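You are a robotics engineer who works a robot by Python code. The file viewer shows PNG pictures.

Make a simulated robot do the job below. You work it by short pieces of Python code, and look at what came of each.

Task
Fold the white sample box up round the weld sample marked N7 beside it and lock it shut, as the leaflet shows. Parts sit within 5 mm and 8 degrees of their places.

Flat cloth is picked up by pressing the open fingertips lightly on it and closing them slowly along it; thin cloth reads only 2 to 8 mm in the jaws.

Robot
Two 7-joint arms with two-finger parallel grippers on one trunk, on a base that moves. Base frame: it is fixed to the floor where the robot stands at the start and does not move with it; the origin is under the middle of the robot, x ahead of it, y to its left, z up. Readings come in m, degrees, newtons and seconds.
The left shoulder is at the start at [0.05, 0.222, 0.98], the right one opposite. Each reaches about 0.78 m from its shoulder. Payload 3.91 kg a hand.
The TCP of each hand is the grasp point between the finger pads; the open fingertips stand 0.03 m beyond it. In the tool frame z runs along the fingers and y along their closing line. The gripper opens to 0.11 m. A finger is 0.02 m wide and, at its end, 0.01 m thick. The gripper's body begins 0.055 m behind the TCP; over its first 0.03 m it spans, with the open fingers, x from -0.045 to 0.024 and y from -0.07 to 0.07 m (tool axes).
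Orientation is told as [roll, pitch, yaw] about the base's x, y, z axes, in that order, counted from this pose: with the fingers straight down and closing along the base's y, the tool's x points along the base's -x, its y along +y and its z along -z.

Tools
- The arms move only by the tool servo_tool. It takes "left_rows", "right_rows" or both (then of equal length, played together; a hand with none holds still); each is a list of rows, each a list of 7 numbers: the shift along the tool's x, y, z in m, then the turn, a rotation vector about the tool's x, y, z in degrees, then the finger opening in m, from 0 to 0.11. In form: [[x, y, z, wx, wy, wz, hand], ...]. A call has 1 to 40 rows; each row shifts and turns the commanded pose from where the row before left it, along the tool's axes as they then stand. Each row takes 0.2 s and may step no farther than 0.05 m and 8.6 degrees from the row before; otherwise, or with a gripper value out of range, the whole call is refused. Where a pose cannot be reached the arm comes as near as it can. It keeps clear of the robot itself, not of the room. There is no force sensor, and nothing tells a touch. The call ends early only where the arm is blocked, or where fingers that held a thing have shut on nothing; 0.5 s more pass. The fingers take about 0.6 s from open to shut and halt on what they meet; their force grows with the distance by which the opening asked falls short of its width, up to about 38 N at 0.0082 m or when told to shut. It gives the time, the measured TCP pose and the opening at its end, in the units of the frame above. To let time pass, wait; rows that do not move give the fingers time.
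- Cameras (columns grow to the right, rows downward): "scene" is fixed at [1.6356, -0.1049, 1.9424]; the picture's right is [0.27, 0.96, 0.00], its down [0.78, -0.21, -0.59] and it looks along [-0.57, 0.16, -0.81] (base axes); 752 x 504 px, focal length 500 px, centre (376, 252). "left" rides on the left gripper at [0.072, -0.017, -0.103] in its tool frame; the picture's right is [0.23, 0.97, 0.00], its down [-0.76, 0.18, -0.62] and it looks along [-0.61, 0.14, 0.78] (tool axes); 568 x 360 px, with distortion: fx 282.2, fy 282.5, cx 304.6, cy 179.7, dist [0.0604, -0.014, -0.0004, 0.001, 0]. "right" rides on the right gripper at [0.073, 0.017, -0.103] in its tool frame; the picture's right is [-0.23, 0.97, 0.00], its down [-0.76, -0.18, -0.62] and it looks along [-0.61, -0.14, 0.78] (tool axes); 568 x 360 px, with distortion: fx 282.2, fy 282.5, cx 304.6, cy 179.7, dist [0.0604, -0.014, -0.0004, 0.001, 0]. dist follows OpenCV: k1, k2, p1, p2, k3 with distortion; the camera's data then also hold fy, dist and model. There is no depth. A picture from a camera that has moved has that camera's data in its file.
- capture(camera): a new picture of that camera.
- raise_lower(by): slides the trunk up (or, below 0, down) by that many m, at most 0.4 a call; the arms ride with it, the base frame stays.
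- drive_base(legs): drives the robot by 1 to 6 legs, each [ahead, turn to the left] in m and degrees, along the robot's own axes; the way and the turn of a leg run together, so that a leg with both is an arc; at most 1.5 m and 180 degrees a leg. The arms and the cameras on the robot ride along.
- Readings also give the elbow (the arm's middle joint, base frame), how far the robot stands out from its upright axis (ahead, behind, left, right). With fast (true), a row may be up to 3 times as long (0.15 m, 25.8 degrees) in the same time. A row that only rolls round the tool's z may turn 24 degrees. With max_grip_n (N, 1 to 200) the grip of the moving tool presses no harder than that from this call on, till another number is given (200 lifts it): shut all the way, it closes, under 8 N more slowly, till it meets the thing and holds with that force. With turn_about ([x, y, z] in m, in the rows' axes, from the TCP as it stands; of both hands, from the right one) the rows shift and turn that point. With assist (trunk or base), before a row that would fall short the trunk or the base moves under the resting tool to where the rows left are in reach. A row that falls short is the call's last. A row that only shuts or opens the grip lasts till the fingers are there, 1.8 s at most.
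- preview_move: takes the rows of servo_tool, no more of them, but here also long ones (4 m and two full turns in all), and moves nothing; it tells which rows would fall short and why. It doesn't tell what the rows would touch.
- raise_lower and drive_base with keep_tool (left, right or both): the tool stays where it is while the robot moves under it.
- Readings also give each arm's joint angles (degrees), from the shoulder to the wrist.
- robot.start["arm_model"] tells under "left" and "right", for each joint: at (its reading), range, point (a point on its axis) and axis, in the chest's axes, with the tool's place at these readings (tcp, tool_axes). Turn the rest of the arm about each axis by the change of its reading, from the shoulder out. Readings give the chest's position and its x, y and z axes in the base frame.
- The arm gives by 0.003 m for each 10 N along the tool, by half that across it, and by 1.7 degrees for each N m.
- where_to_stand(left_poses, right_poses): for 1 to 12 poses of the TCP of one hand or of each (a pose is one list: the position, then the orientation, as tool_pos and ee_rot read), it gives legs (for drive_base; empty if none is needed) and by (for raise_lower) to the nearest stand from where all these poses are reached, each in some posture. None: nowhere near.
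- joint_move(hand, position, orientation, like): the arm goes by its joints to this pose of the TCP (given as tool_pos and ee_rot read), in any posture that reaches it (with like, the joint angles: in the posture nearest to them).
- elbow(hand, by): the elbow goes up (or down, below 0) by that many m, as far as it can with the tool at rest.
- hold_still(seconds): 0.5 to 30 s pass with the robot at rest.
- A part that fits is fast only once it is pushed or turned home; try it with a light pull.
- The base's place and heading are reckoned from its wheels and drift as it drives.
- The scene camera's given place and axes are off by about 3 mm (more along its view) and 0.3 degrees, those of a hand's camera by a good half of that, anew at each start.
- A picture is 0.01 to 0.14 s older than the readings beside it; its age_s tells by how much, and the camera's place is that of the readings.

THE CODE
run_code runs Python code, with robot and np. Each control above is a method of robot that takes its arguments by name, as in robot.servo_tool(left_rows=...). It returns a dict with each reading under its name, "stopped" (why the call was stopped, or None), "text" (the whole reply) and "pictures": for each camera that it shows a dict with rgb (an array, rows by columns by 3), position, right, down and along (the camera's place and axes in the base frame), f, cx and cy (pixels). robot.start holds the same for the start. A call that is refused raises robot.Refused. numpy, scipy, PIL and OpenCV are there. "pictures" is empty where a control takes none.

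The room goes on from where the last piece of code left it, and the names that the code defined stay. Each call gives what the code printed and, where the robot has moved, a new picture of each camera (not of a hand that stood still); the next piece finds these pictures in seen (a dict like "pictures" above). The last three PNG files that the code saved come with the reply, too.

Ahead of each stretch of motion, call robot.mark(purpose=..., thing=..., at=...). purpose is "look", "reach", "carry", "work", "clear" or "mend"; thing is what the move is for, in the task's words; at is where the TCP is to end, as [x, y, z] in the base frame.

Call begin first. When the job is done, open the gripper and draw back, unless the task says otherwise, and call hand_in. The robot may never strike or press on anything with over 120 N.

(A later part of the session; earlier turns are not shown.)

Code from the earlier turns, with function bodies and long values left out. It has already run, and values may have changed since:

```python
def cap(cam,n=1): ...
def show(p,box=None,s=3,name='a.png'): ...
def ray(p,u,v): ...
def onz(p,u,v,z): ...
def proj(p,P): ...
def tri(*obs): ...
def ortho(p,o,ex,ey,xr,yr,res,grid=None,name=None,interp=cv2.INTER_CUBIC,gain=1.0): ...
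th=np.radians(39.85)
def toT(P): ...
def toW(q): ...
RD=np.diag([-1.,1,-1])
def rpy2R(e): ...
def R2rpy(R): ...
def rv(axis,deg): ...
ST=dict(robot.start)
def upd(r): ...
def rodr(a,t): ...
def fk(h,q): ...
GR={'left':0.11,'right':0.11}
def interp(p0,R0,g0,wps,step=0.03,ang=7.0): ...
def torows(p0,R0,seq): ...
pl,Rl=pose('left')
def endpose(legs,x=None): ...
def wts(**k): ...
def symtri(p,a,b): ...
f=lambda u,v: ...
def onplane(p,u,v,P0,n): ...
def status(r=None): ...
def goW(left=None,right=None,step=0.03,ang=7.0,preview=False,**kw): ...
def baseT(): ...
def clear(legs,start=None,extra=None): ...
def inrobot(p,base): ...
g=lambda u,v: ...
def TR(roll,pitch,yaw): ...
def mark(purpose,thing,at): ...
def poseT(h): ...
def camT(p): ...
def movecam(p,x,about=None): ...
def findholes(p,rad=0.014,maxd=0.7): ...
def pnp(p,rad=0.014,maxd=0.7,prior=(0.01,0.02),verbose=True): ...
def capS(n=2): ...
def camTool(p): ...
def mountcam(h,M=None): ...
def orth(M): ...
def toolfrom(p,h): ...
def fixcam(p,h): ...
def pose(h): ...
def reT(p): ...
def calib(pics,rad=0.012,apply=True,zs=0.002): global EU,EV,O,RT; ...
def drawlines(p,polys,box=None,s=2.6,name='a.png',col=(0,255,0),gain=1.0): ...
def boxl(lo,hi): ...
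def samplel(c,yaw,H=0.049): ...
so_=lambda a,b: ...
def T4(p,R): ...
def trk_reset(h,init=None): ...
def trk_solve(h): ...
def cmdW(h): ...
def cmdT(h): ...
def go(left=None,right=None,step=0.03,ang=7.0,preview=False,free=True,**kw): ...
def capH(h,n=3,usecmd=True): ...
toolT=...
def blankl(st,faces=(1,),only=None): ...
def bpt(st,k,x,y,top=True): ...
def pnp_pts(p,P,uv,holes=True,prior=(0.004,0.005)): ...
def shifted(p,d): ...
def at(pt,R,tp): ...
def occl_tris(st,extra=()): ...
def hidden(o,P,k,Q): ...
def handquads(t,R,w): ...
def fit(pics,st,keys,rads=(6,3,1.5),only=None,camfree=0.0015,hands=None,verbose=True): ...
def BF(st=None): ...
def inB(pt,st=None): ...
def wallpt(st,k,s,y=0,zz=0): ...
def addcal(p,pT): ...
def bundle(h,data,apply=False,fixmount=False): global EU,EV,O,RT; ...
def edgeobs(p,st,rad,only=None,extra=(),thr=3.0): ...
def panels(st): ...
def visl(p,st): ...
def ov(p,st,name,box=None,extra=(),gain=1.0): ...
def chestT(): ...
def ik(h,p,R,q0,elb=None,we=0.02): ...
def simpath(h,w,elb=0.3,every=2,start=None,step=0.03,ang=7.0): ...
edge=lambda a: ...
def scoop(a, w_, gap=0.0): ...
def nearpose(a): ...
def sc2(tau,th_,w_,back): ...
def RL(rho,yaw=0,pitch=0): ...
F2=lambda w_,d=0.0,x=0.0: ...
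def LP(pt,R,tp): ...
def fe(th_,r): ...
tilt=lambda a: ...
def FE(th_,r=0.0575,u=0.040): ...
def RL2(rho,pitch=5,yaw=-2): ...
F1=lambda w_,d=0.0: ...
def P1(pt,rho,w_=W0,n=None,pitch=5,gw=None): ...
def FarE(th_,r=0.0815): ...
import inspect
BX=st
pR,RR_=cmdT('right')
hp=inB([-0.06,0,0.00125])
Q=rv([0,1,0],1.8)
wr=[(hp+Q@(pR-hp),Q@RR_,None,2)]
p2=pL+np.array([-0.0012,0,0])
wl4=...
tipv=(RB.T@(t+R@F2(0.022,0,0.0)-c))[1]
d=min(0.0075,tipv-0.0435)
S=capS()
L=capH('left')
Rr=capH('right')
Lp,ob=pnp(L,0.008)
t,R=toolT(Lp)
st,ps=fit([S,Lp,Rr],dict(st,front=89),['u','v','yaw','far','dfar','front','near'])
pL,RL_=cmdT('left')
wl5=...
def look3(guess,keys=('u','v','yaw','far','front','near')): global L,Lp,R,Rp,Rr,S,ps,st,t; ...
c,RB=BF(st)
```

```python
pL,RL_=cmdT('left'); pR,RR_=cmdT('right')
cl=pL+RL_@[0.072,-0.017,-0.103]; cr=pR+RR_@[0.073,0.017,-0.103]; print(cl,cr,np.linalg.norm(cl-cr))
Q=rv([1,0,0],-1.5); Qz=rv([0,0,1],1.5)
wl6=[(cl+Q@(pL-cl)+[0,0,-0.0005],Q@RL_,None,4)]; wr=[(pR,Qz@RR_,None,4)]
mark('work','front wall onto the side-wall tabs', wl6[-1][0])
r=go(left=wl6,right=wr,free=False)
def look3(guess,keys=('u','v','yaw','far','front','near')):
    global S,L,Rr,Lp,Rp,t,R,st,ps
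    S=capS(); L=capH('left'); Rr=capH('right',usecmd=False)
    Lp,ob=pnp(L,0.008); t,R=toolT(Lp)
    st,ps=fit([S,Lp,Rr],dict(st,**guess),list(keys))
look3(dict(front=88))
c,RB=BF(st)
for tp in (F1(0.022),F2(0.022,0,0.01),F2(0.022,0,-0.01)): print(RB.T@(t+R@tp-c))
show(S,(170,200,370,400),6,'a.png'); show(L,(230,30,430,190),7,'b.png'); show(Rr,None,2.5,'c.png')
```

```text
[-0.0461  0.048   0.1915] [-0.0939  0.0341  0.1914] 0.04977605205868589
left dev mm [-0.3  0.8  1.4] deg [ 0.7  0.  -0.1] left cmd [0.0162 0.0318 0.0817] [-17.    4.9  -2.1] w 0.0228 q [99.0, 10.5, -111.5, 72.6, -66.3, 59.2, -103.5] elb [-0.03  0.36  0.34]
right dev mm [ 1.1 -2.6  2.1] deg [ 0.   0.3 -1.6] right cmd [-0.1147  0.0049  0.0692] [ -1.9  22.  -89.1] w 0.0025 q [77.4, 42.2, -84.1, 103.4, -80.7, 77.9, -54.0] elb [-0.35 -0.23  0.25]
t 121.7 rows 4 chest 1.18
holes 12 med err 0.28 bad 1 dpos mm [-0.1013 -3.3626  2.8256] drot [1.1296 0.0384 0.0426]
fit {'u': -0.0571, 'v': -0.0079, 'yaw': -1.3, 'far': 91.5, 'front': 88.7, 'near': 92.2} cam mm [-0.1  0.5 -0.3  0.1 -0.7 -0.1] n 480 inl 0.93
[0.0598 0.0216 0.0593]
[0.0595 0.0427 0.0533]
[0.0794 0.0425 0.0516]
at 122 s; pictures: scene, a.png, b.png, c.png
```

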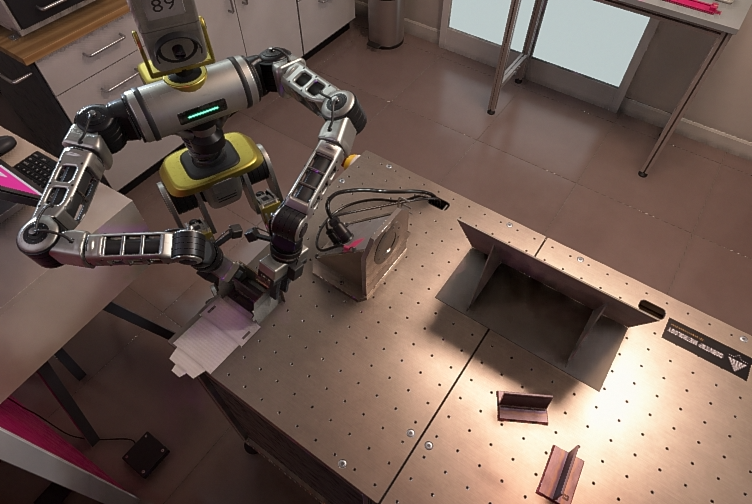

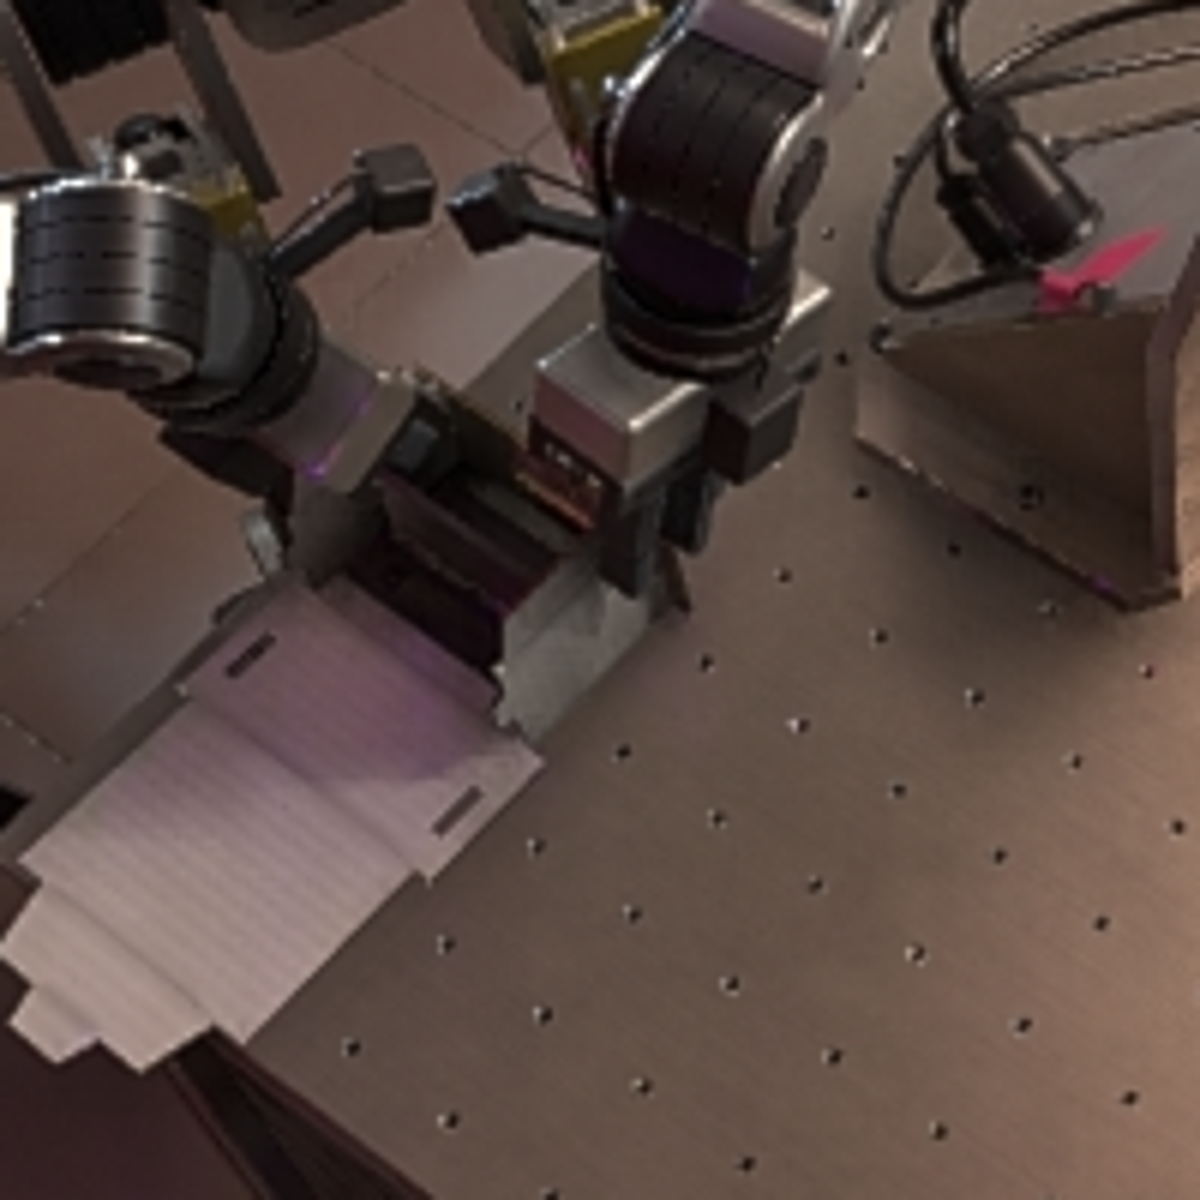

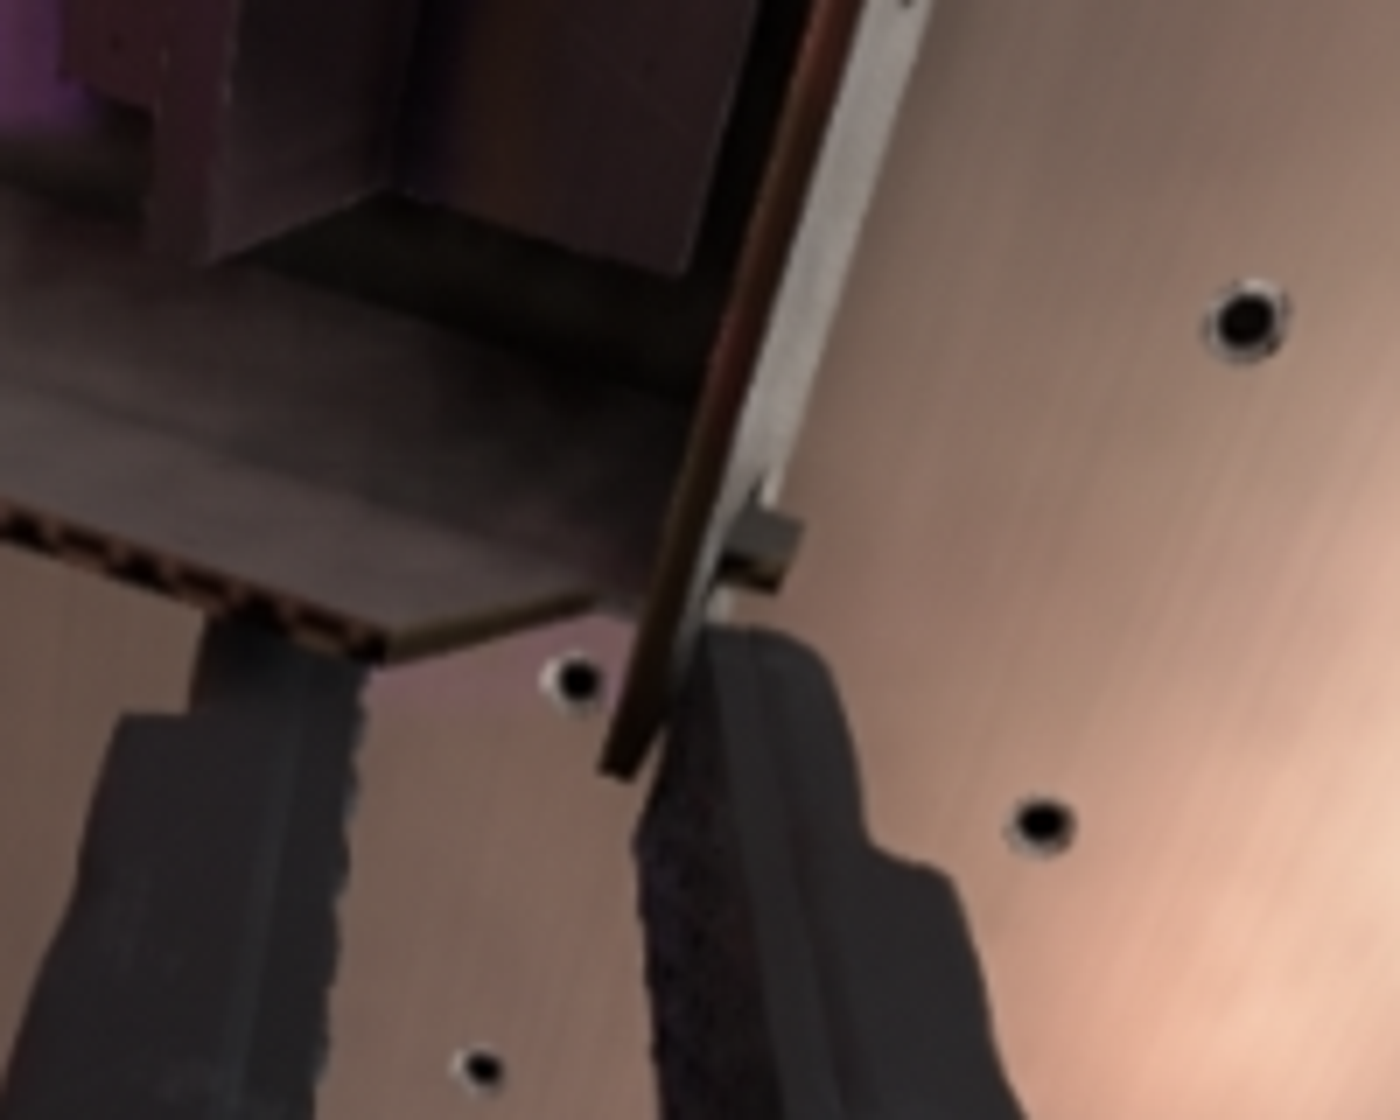

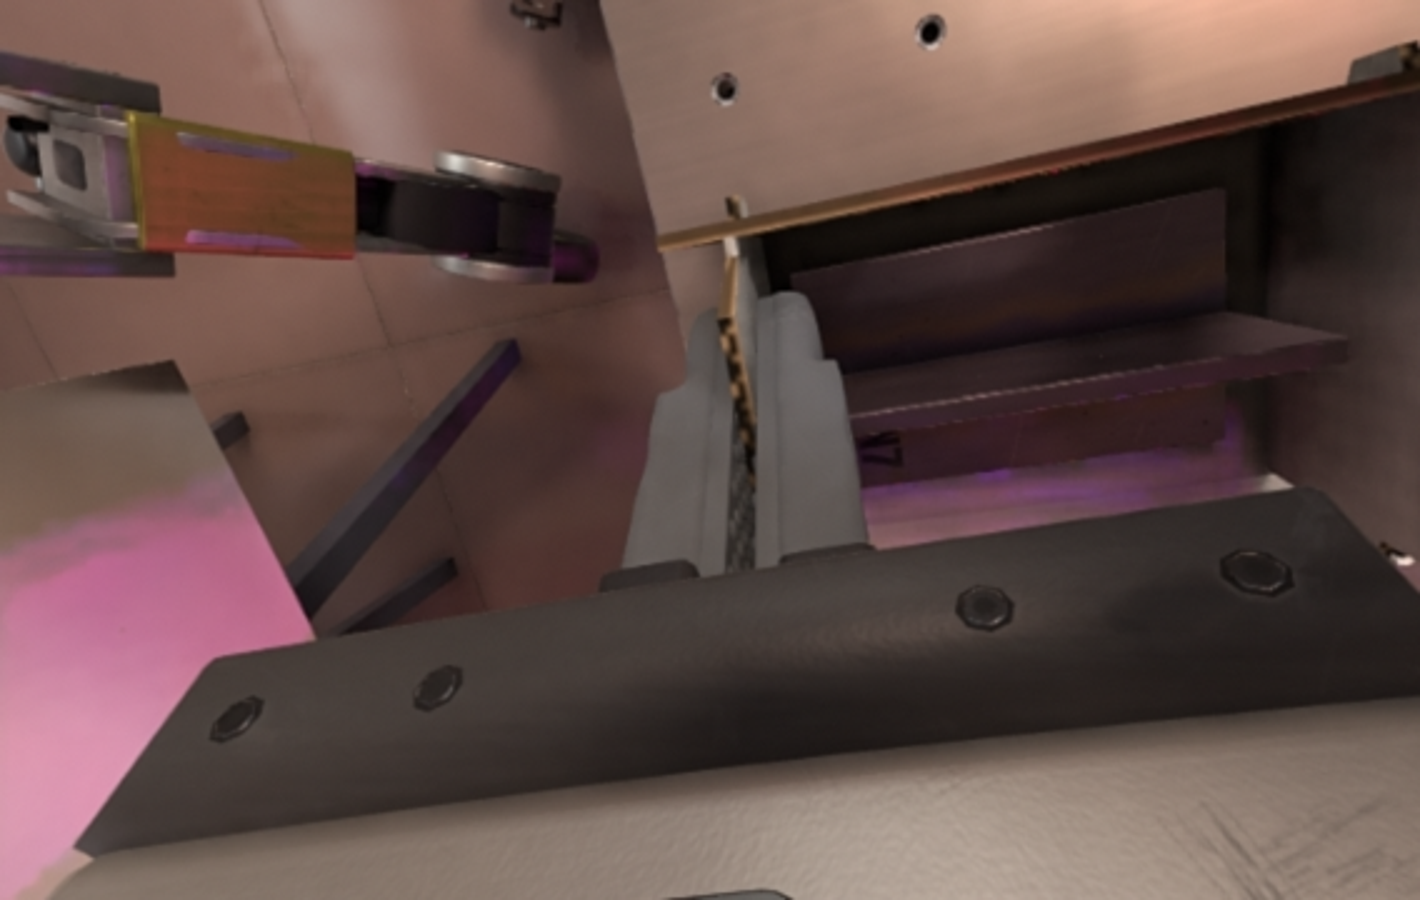

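```python
pL,RL_=cmdT('left'); pR,RR_=cmdT('right')
wl7=[(pL+[0.003,0.014,0.0],RL_,None,3)]; wr=[(pR,rv([0,0,1],-1.5)@RR_,None,3)]
mark('work','front wall: check that it holds', wl7[-1][0])
r=go(left=wl7,right=wr,free=False)
st=dict(st,v=-0.0055,yaw=-0.6)
look3(dict(front=88))
c,RB=BF(st)
for tp in (F1(0.022),F2(0.022,0,0.01),F2(0.022,0,-0.01)): print(RB.T@(t+R@tp-c))
show(S,(170,200,370,400),6,'a.png'); show(L,(200,10,400,170),7,'b.png'); show(Rr,None,2.5,'c.png')
```

```text
left dev mm [-1.7 -2.6  0.9] deg [ 0.   0.  -0.1] left cmd [0.0192 0.0458 0.0817] [-17.    4.9  -2.1] w 0.0217 q [99.2, 13.1, -111.6, 75.5, -66.8, 58.1, -103.4] elb [-0.02  0.37  0.34]
right dev mm [-0.1  1.5 -0. ] deg [0.1 0.4 0. ] right cmd [-0.1147  0.0049  0.0692] [ -1.9  22.  -90.6] w 0.0022 q [77.4, 41.9, -84.2, 103.6, -80.7, 77.9, -53.8] elb [-0.35 -0.23  0.25]
t 122.6 rows 3 chest 1.18
holes 16 med err 0.38 bad 2 dpos mm [ 0.174  -2.9311  1.9228] drot [ 0.1022  0.5259 -0.0432]
fit {'u': -0.0573, 'v': -0.0036, 'yaw': -0.0, 'far': 91.2, 'front': 90.3, 'near': 92.0} cam mm [ 0.  -0.6 -0.4  0.2 -1.9  0.2] n 572 inl 0.92
[0.0625 0.0278 0.0586]
[0.0627 0.0489 0.0523]
[0.0826 0.0481 0.0503]
at 123 s; pictures: scene, left, a.png, b.png, c.png
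```

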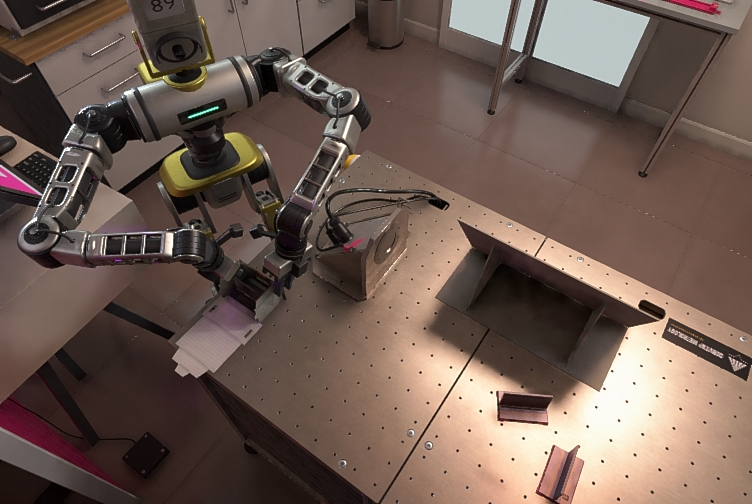

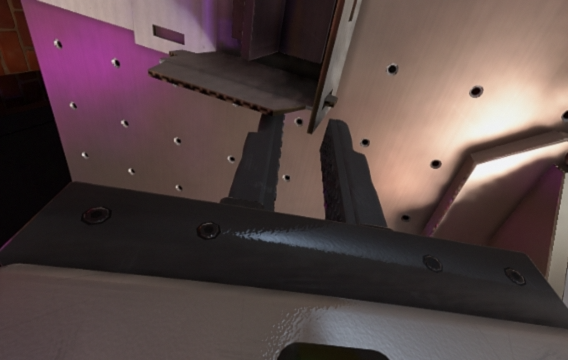

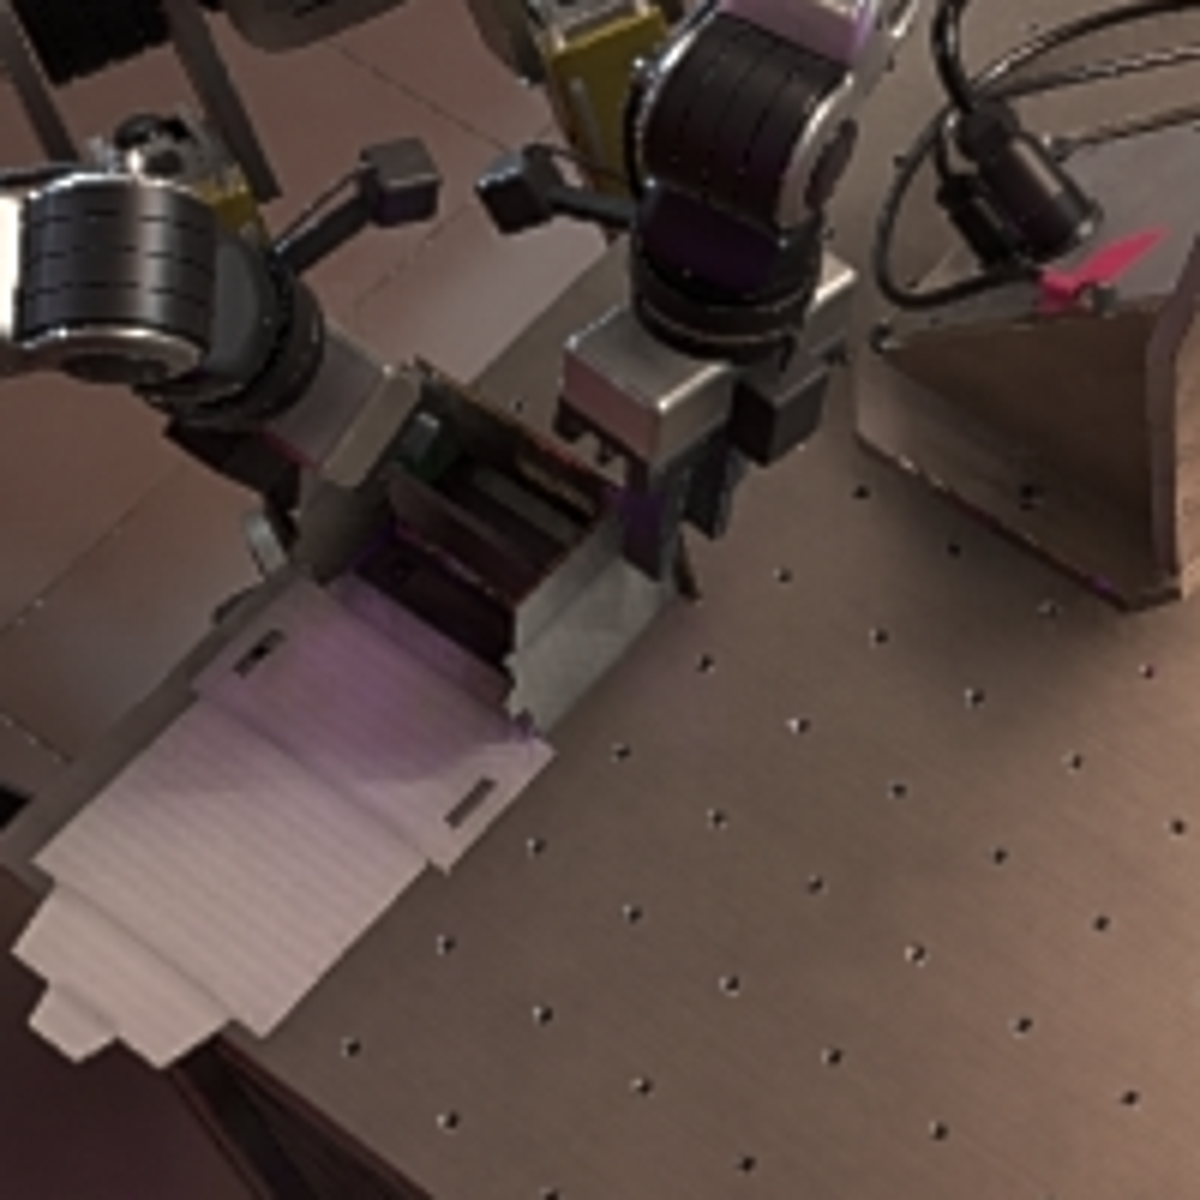

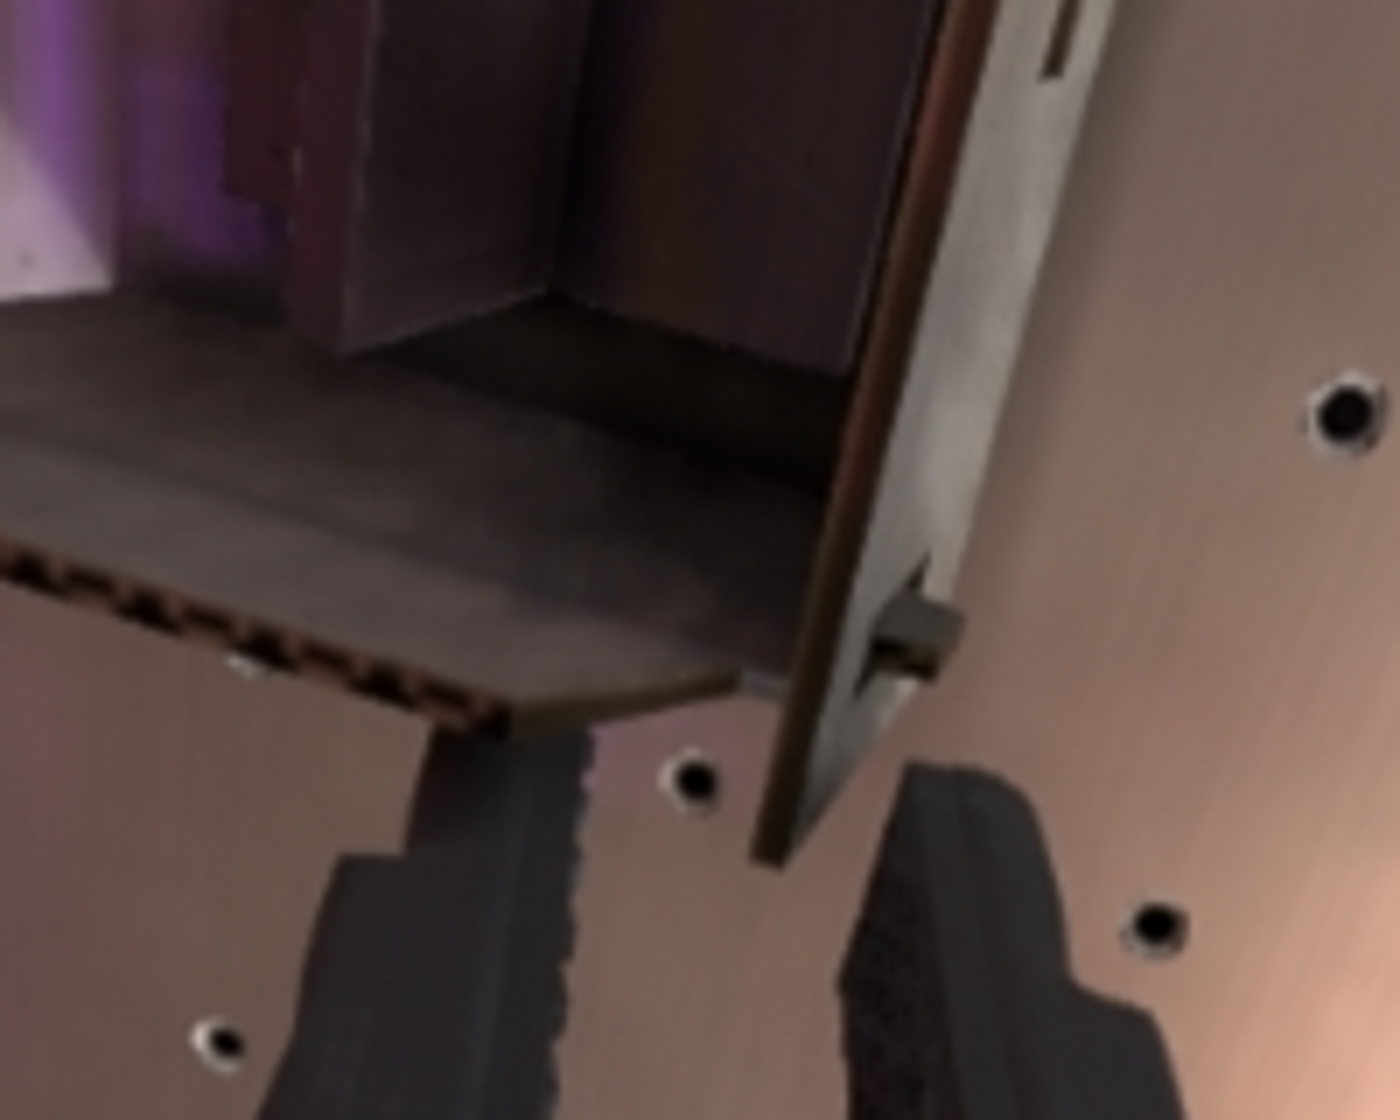

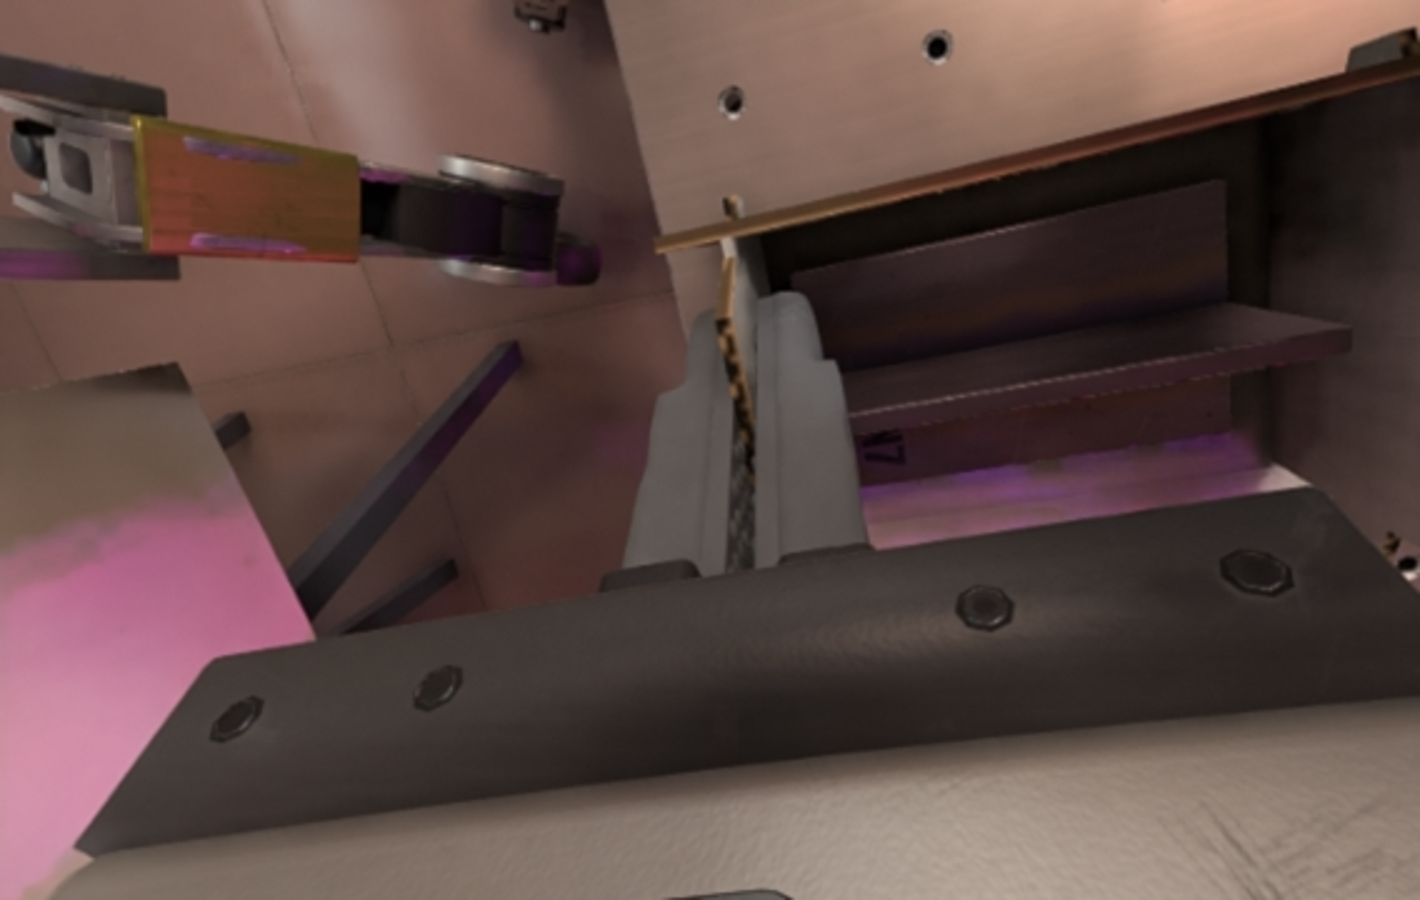

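```python
BX=st
def RR3(pitch,roll,flip=-180,yaw=0): return rv([0,0,1],yaw)@rv([1,0,0],roll)@rv([0,1,0],-pitch)@rv([0,0,1],flip)@RD
q=np.array(ST['right_joint angles'])
def tst(name,tip,R,tp,q,elb=0.33,h='right'):
    p=at(tip,R,tp); q,e,pts=ik(h,p,R,q,elb); q,e,pts=ik(h,p,R,q,elb)
    print(name,q.round(0),'err %.3f'%e,'elb',pts[3].round(2),'wr',pts[5].round(2),'d %.3f'%np.linalg.norm(pts[5]-pts[1])); return q
for flip in (-180,0):
    print('flip',flip); sg=1 if flip==-180 else -1
    q=np.array(ST['right_joint angles']); q[6]+=90*sg
    for uc in (-0.057,-0.082):
        for p_ in (0,8):
            q1=tst(f'tongue u{uc} p{p_} r25',[uc,-0.218,-0.013],RR3(p_,25,flip),[0,sg*0.018,0.03],q)
    q1=tst('tongue r-25',[-0.082,-0.2,0.01],RR3(0,-25,flip),[0,sg*0.01,0.03],q1)
    for p_,r_ in ((15,25),(25,20),(35,15)):
        q2=tst(f'ear0 p{p_} r{r_}',[-0.146,-0.082,-0.012],RR3(p_,r_,flip),[sg*0.01,sg*0.02,0.03],q)
        q2=tst(f'ear90 p{p_} r{r_}',[-0.146,-0.028,0.05],RR3(p_,r_,flip),[sg*0.01,sg*0.02,0.03],q2)
    q3=tst('lid0',[-0.07,-0.028,0.11],RR3(0,33,flip),[0,-sg*0.037,0.03],q)
    q3=tst('lid90',[-0.07,0.02,0.065],RR3(0,30,flip),[0,-sg*0.027,0.03],q3)
```

```text
flip -180
tongue u-0.057 p0 r25 [  94.   34. -128.   50.  -37.   74.  -23.] err 0.000 elb [-0.31 -0.21  0.3 ] wr [-0.06 -0.29  0.19] d 0.549
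tongue u-0.057 p8 r25 [  96.   41. -126.   61.  -40.   63.  -21.] err 0.000 elb [-0.34 -0.23  0.31] wr [-0.09 -0.29  0.19] d 0.525
tongue u-0.082 p0 r25 [  96.   40. -127.   59.  -42.   71.  -21.] err 0.000 elb [-0.34 -0.23  0.31] wr [-0.08 -0.29  0.19] d 0.529
tongue u-0.082 p8 r25 [  97.   47. -125.   69.  -44.   62.  -19.] err 0.000 elb [-0.37 -0.24  0.31] wr [-0.11 -0.29  0.19] d 0.506
tongue r-25 [ 100.   35. -122.   92. -104.   77.   38.] err 0.000 elb [-0.32 -0.21  0.33] wr [-0.08 -0.1   0.21] d 0.434
ear0 p15 r25 [ 102.   62. -128.  115.  -76.   39.   20.] err 0.000 elb [-0.44 -0.26  0.32] wr [-0.21 -0.15  0.19] d 0.348
ear90 p15 r25 [ 105.   60. -118.  125.  -81.   46.   37.] err 0.000 elb [-0.44 -0.26  0.33] wr [-0.21 -0.1   0.25] d 0.307
ear0 p25 r20 [ 103.   65. -132.  124. -104.   30.   42.] err 0.000 elb [-0.46 -0.27  0.32] wr [-0.25 -0.13  0.18] d 0.312
ear90 p25 r20 [ 106.   62. -122.  134. -106.   41.   57.] err 0.000 elb [-0.45 -0.26  0.33] wr [-0.25 -0.08  0.24] d 0.267
ear0 p35 r15 [ 100.   67. -134.  130. -142.   29.   71.] err 0.000 elb [-0.47 -0.27  0.31] wr [-0.28 -0.11  0.16] d 0.284
ear90 p35 r15 [ 106.   62. -128.  141. -136.   42.   79.] err 0.000 elb [-0.45 -0.26  0.33] wr [-0.28 -0.05  0.22] d 0.235
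lid0 [  98.   43. -106.   83.  -50.   73.    7.] err 0.000 elb [-0.35 -0.23  0.32] wr [-0.07 -0.18  0.27] d 0.466
lid90 [  99.   37. -114.   90.  -52.   61.   14.] err 0.000 elb [-0.32 -0.22  0.33] wr [-0.07 -0.11  0.24] d 0.444
flip 0
tongue u-0.057 p0 r25 [  68.   43.  -69.   66.  -90.   85. -172.] err 0.264 elb [-0.36 -0.23  0.22] wr [-0.07 -0.26  0.21] d 0.513
tongue u-0.057 p8 r25 [  65.   48.  -67.   72.  -90.   78. -172.] err 0.217 elb [-0.39 -0.24  0.21] wr [-0.1  -0.26  0.2 ] d 0.496
tongue u-0.082 p0 r25 [  65.   47.  -66.   71.  -90.   87. -172.] err 0.236 elb [-0.38 -0.24  0.21] wr [-0.1  -0.27  0.2 ] d 0.500
tongue u-0.082 p8 r25 [  61.   51.  -64.   78.  -90.   80. -172.] err 0.196 elb [-0.41 -0.24  0.21] wr [-0.12 -0.27  0.2 ] d 0.482
tongue r-25 [  98.   36. -119.   92. -106.   79. -143.] err 0.000 elb [-0.32 -0.21  0.32] wr [-0.08 -0.1   0.21] d 0.434
ear0 p15 r25 [ 102.   62. -128.  115.  -76.   39. -160.] err 0.000 elb [-0.44 -0.26  0.32] wr [-0.21 -0.15  0.19] d 0.348
ear90 p15 r25 [ 105.   60. -118.  125.  -81.   46. -143.] err 0.000 elb [-0.44 -0.26  0.33] wr [-0.21 -0.1   0.25] d 0.306
ear0 p25 r20 [ 103.   65. -132.  124. -104.   30. -138.] err 0.000 elb [-0.46 -0.27  0.32] wr [-0.25 -0.13  0.18] d 0.311
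ear90 p25 r20 [ 106.   62. -122.  134. -106.   41. -123.] err 0.000 elb [-0.45 -0.26  0.33] wr [-0.25 -0.08  0.24] d 0.267
ear0 p35 r15 [ 100.   67. -134.  130. -142.   29. -109.] err 0.000 elb [-0.47 -0.27  0.31] wr [-0.28 -0.11  0.16] d 0.283
ear90 p35 r15 [ 106.   62. -128.  141. -136.   42. -101.] err 0.000 elb [-0.45 -0.26  0.33] wr [-0.28 -0.05  0.22] d 0.235
lid0 [  95.   43. -103.   83.  -52.   74. -172.] err 0.000 elb [-0.35 -0.23  0.32] wr [-0.07 -0.18  0.27] d 0.466
lid90 [  99.   37. -114.   90.  -52.   61. -166.] err 0.000 elb [-0.32 -0.22  0.33] wr [-0.07 -0.11  0.24] d 0.444
at 123 s; pictures: none, as the robot has not moved
```

```python
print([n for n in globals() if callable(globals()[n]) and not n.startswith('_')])
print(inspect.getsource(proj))
Rp=ps[2]
try:
    for uv in ((603/2.5,2),(652/2.5,210/2.5),(686/2.5,355/2.5)): print(bp(Rp,uv,0))
except Exception as e: print(e)
```

```text
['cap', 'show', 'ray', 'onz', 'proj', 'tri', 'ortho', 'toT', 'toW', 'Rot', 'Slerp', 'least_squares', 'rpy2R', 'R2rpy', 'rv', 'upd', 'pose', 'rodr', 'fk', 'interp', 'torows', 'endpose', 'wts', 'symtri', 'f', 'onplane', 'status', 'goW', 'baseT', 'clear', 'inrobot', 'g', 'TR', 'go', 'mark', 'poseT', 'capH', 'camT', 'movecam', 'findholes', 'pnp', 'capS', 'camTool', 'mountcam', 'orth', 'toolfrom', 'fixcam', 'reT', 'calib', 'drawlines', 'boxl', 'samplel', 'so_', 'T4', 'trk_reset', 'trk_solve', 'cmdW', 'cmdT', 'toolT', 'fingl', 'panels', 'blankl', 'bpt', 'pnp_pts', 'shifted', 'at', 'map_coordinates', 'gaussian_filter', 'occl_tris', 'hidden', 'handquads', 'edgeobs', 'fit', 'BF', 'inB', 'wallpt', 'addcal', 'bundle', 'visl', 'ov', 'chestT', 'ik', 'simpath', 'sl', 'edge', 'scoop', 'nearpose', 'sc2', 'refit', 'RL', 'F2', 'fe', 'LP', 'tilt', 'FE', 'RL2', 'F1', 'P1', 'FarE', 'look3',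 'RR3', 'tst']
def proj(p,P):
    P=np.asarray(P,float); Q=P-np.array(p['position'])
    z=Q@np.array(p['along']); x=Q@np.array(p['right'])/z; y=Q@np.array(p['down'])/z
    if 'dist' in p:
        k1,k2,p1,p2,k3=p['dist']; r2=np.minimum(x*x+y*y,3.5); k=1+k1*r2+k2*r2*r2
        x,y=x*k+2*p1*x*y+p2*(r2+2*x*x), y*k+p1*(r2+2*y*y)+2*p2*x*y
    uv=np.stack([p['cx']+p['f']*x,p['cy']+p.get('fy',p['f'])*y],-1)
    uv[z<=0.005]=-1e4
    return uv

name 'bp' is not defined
at 123 s; pictures: none, as the robot has not moved
```

```python
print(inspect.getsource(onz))
for uv in ((603/2.5,2),(652/2.5,210/2.5),(686/2.5,355/2.5)): print(onz(Rp,uv,0))
for uv in ((170+237/6,200+1048/6),(170+430/6,200+1190/6)): print(onz(S,uv,0))
sh=np.array([-0.025,0.020,0])
pR,RR_=cmdT('right'); pL,RL_=cmdT('left')
B2=dict(BX,u=BX['u']+sh[0],v=BX['v']+sh[1])
def RL3(pitch,rho,yaw=0): return rv([0,0,1],yaw)@rv([1,0,0],-rho)@rv([0,1,0],pitch)@RD
# right: shift, open, rise, go to tongue
th=wallpt(B2,'tongue',0); print('tongue hinge',th)
Rt=RR3(4,24); 
tipB=th+np.array([0,-0.010-0.012-0.004,-0.014+0.030])
wrA=[(pR+sh,RR_,None,4),(pR+sh,RR_,0.016,1)]
pT_=at(tipB,Rt,[0,0.02,0.03])
wrB=[(pR+sh+np.array([0,-0.015,0.05]),RR_,0.016,2),(np.array([-0.125,-0.06,0.125]),RR3(2,23,-120),0.04,4),(np.array([-0.095,-0.165,0.095]),RR3(4,24,-160),0.04,5),(pT_,Rt,0.04,4)]
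wlA=[(pL+np.array([0.0,0.012,0.022]),RL_,None,2),(pL+np.array([-0.015,0.035,0.045]),RL_,None,3)]
Rl=RL3(20,0,B2['yaw']); pl=at(inB([-0.038,0.0425,0.044],B2),Rl,[0,0,0.03])
wlB=[(pL+np.array([-0.025,0.04,0.05]),RL3(10,13),0.024,4),(pl+np.array([0.03,0.005,0.045]),RL3(18,3),0.024,7),(pl-Rl[:,2]*0.026,Rl,0.024,4)]
go(left=wlA+wlB,right=wrA+wrB,preview=True)
simpath('right',wrA+wrB,0.27,3); simpath('left',wlA+wlB,0.33,3);
```

```text
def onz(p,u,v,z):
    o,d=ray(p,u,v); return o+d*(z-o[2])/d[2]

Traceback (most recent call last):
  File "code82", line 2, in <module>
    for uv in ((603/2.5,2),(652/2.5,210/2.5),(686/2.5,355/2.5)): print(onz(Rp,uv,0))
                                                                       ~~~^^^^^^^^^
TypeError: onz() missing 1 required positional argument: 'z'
at 123 s; pictures: none, as the robot has not moved
```

```python
for uv in ((603/2.5,2),(652/2.5,210/2.5),(686/2.5,355/2.5)): print(onz(Rp,*uv,0))
for uv in ((170+237/6,200+1048/6),(170+430/6,200+1190/6)): print(onz(S,*uv,0))
sh=np.array([-0.025,0.020,0])
pR,RR_=cmdT('right'); pL,RL_=cmdT('left')
B2=dict(BX,u=BX['u']+sh[0],v=BX['v']+sh[1])
def RL3(pitch,rho,yaw=0): return rv([0,0,1],yaw)@rv([1,0,0],-rho)@rv([0,1,0],pitch)@RD
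# right: shift, open, rise, go to tongue
th=wallpt(B2,'tongue',0); print('tongue hinge',th)
Rt=RR3(4,24); 
tipB=th+np.array([0,-0.010-0.012-0.004,-0.014+0.030])
wrA=[(pR+sh,RR_,None,4),(pR+sh,RR_,0.016,1)]
pT_=at(tipB,Rt,[0,0.02,0.03])
wrB=[(pR+sh+np.array([0,-0.015,0.05]),RR_,0.016,2),(np.array([-0.125,-0.06,0.125]),RR3(2,23,-120),0.04,5),(np.array([-0.095,-0.165,0.095]),RR3(4,24,-158),0.04,5),(pT_,Rt,0.04,4)]
wlA=[(pL+np.array([0.0,0.012,0.022]),RL_,None,2),(pL+np.array([-0.015,0.035,0.045]),RL_,None,3)]
Rl=RL3(20,0,B2['yaw']); pl=at(inB([-0.038,0.0425,0.044],B2),Rl,[0,0,0.03])
wlB=[(pL+np.array([-0.025,0.04,0.05]),RL3(10,13),0.024,5),(pl+np.array([0.03,0.005,0.045]),RL3(18,3),0.024,7),(pl-Rl[:,2]*0.026,Rl,0.024,4)]
go(left=wlA+wlB,right=wrA+wrB,preview=True)
simpath('right',wrA+wrB,0.27,3); simpath('left',wlA+wlB,0.33,3);
print(GR)
```

```text
[-0.1424  0.096   0.    ]
[-0.1426  0.049   0.    ]
[-0.1428  0.0103  0.    ]
[ 0.0012 -0.2049  0.    ]
[ 0.0978 -0.2031  0.    ]
tongue hinge [-0.0823 -0.2076  0.0013]
21 every row is in reach
0 [ 82.  43. -90. 106. -79.  74. -53.] err 0.000 elb [-0.35 -0.23  0.27] wr [-0.12 -0.06  0.25]
3 [ 83.  44. -92. 111. -80.  72. -49.] err 0.000 elb [-0.35 -0.23  0.27] wr [-0.13 -0.05  0.25]
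6 [ 82.  46. -82. 111. -76.  81. -48.] err 0.000 elb [-0.36 -0.24  0.27] wr [-0.13 -0.06  0.3 ]
9 [ 81.  50. -79. 107. -75.  83. -38.] err 0.000 elb [-0.38 -0.25  0.27] wr [-0.13 -0.11  0.3 ]
12 [ 80.  53. -78. 101. -75.  83. -29.] err 0.000 elb [-0.4  -0.25  0.27] wr [-0.13 -0.16  0.29]
15 [ 80.  53. -81.  87. -73.  84. -20.] err 0.000 elb [-0.4  -0.25  0.27] wr [-0.11 -0.22  0.27]
18 [ 81.  52. -85.  74. -71.  83. -13.] err 0.000 elb [-0.39 -0.25  0.27] wr [-0.1  -0.27  0.25]
20 [ 81.  49. -90.  64. -68.  82. -11.] err 0.000 elb [-0.38 -0.24  0.27] wr [-0.1  -0.3   0.23]
0 [  98.   16. -107.   77.  -70.   61. -102.] err 0.000 elb [-0.02  0.38  0.33] wr [0.04 0.11 0.27]
3 [  97.   21. -100.   85.  -75.   67.  -98.] err 0.000 elb [-0.02  0.41  0.33] wr [0.03 0.13 0.3 ]
6 [ 97.  23. -97.  86. -75.  71. -97.] err 0.000 elb [-0.01  0.42  0.33] wr [0.02 0.13 0.31]
9 [ 97.  22. -97.  85. -72.  74. -98.] err 0.000 elb [-0.02  0.41  0.33] wr [0.03 0.13 0.31]
12 [ 97.  17. -98.  84. -69.  77. -94.] err 0.000 elb [-0.02  0.39  0.33] wr [0.01 0.1  0.31]
15 [ 97.  13. -99.  83. -66.  79. -91.] err 0.000 elb [-0.02  0.37  0.33] wr [-0.01  0.08  0.3 ]
18 [  97.   10. -101.   82.  -63.   79.  -89.] err 0.000 elb [-0.03  0.35  0.33] wr [-0.03  0.07  0.29]
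20 [  97.    8. -104.   81.  -61.   78.  -89.] err 0.000 elb [-0.03  0.34  0.33] wr [-0.04  0.06  0.28]
{'left': 0.022, 'right': 0.0}
at 123 s; pictures: scene
```

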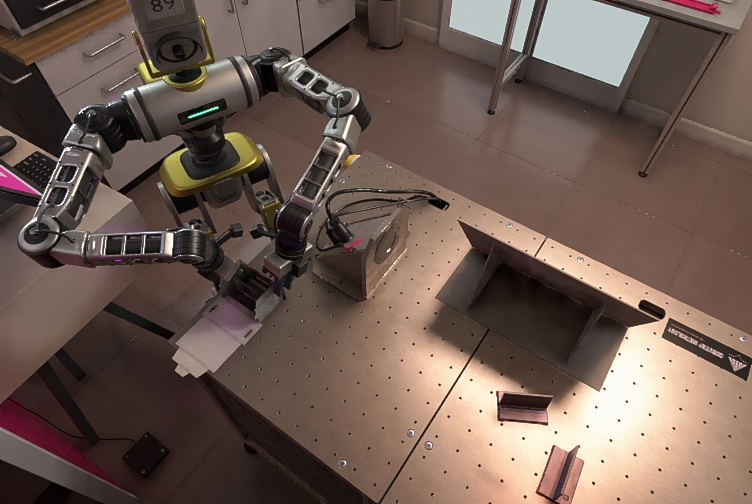

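```python
sh=np.array([-0.026,0.020,0]); B2=dict(BX,u=BX['u']+sh[0],v=BX['v']+sh[1])
wrA=[(pR+sh,RR_,None,4),(pR+sh,RR_,None,1),(pR+sh,RR_,0.016,1)]
wlA2=wlA+[(wlA[-1][0],RL_,None,1)]
mark('carry','sample box',wrA[-1][0])
r=go(left=wlA2,right=wrA,free=False)
if not r['stopped'] and ST['right_gripper_width']>0.012:
    wrB=[(pR+sh+np.array([0,-0.018,0.06]),RR_,0.016,3),(np.array([-0.125,-0.06,0.135]),RR3(2,23,-120),0.04,4),(np.array([-0.095,-0.165,0.095]),RR3(4,24,-158),0.04,5),(pT_,Rt,0.04,4)]
    mark('reach','tongue of the sample box',pT_)
    r=go(left=wlB,right=wrB)
S=capS(); L=capH('left'); Rr=capH('right')
show(S,(130,200,350,420),5,'a.png'); show(L,None,2.5,'b.png'); show(Rr,None,2.5,'c.png')
```

```text
left dev mm [0.9 0.1 0.6] deg [ 0.1 -0.1 -0. ] left cmd [0.0042 0.0808 0.1267] [-17.    4.9  -2.1] w 0.0217 q [106.5, 20.5, -111.7, 86.9, -65.2, 59.7, -99.9] elb [-0.02  0.41  0.37]
right dev mm [-0.2  1.3  0.7] deg [ 0.1  0.2 -0.1] right cmd [-0.1407  0.0249  0.0692] [ -1.9  22.  -90.6] w 0.016 q [77.3, 43.7, -85.4, 111.4, -82.5, 75.6, -47.7] elb [-0.35 -0.23  0.25]
t 124.2 rows 6 chest 1.1808
left dev mm [-0.6 -1.5  1.4] deg [-0.1 -0.1  0.1] left cmd [-0.1012  0.0586  0.0968] [-0. 20.  0.] w 0.025 q [102.2, 5.6, -111.2, 81.1, -53.3, 72.4, -92.2] elb [-0.04  0.33  0.36]
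right dev mm [-1.9  1.7 -0.2] deg [ 0.1  0.2 -0.2] right cmd [-0.0852 -0.227   0.0526] [-24.1   3.6 178.3] w 0.0402 q [79.2, 49.1, -86.2, 64.4, -69.9, 83.0, -9.9] elb [-0.38 -0.24  0.26]
t 127.7 rows 16 chest 1.1806
at 128 s; pictures: scene, right, left, a.png, b.png, c.png
```

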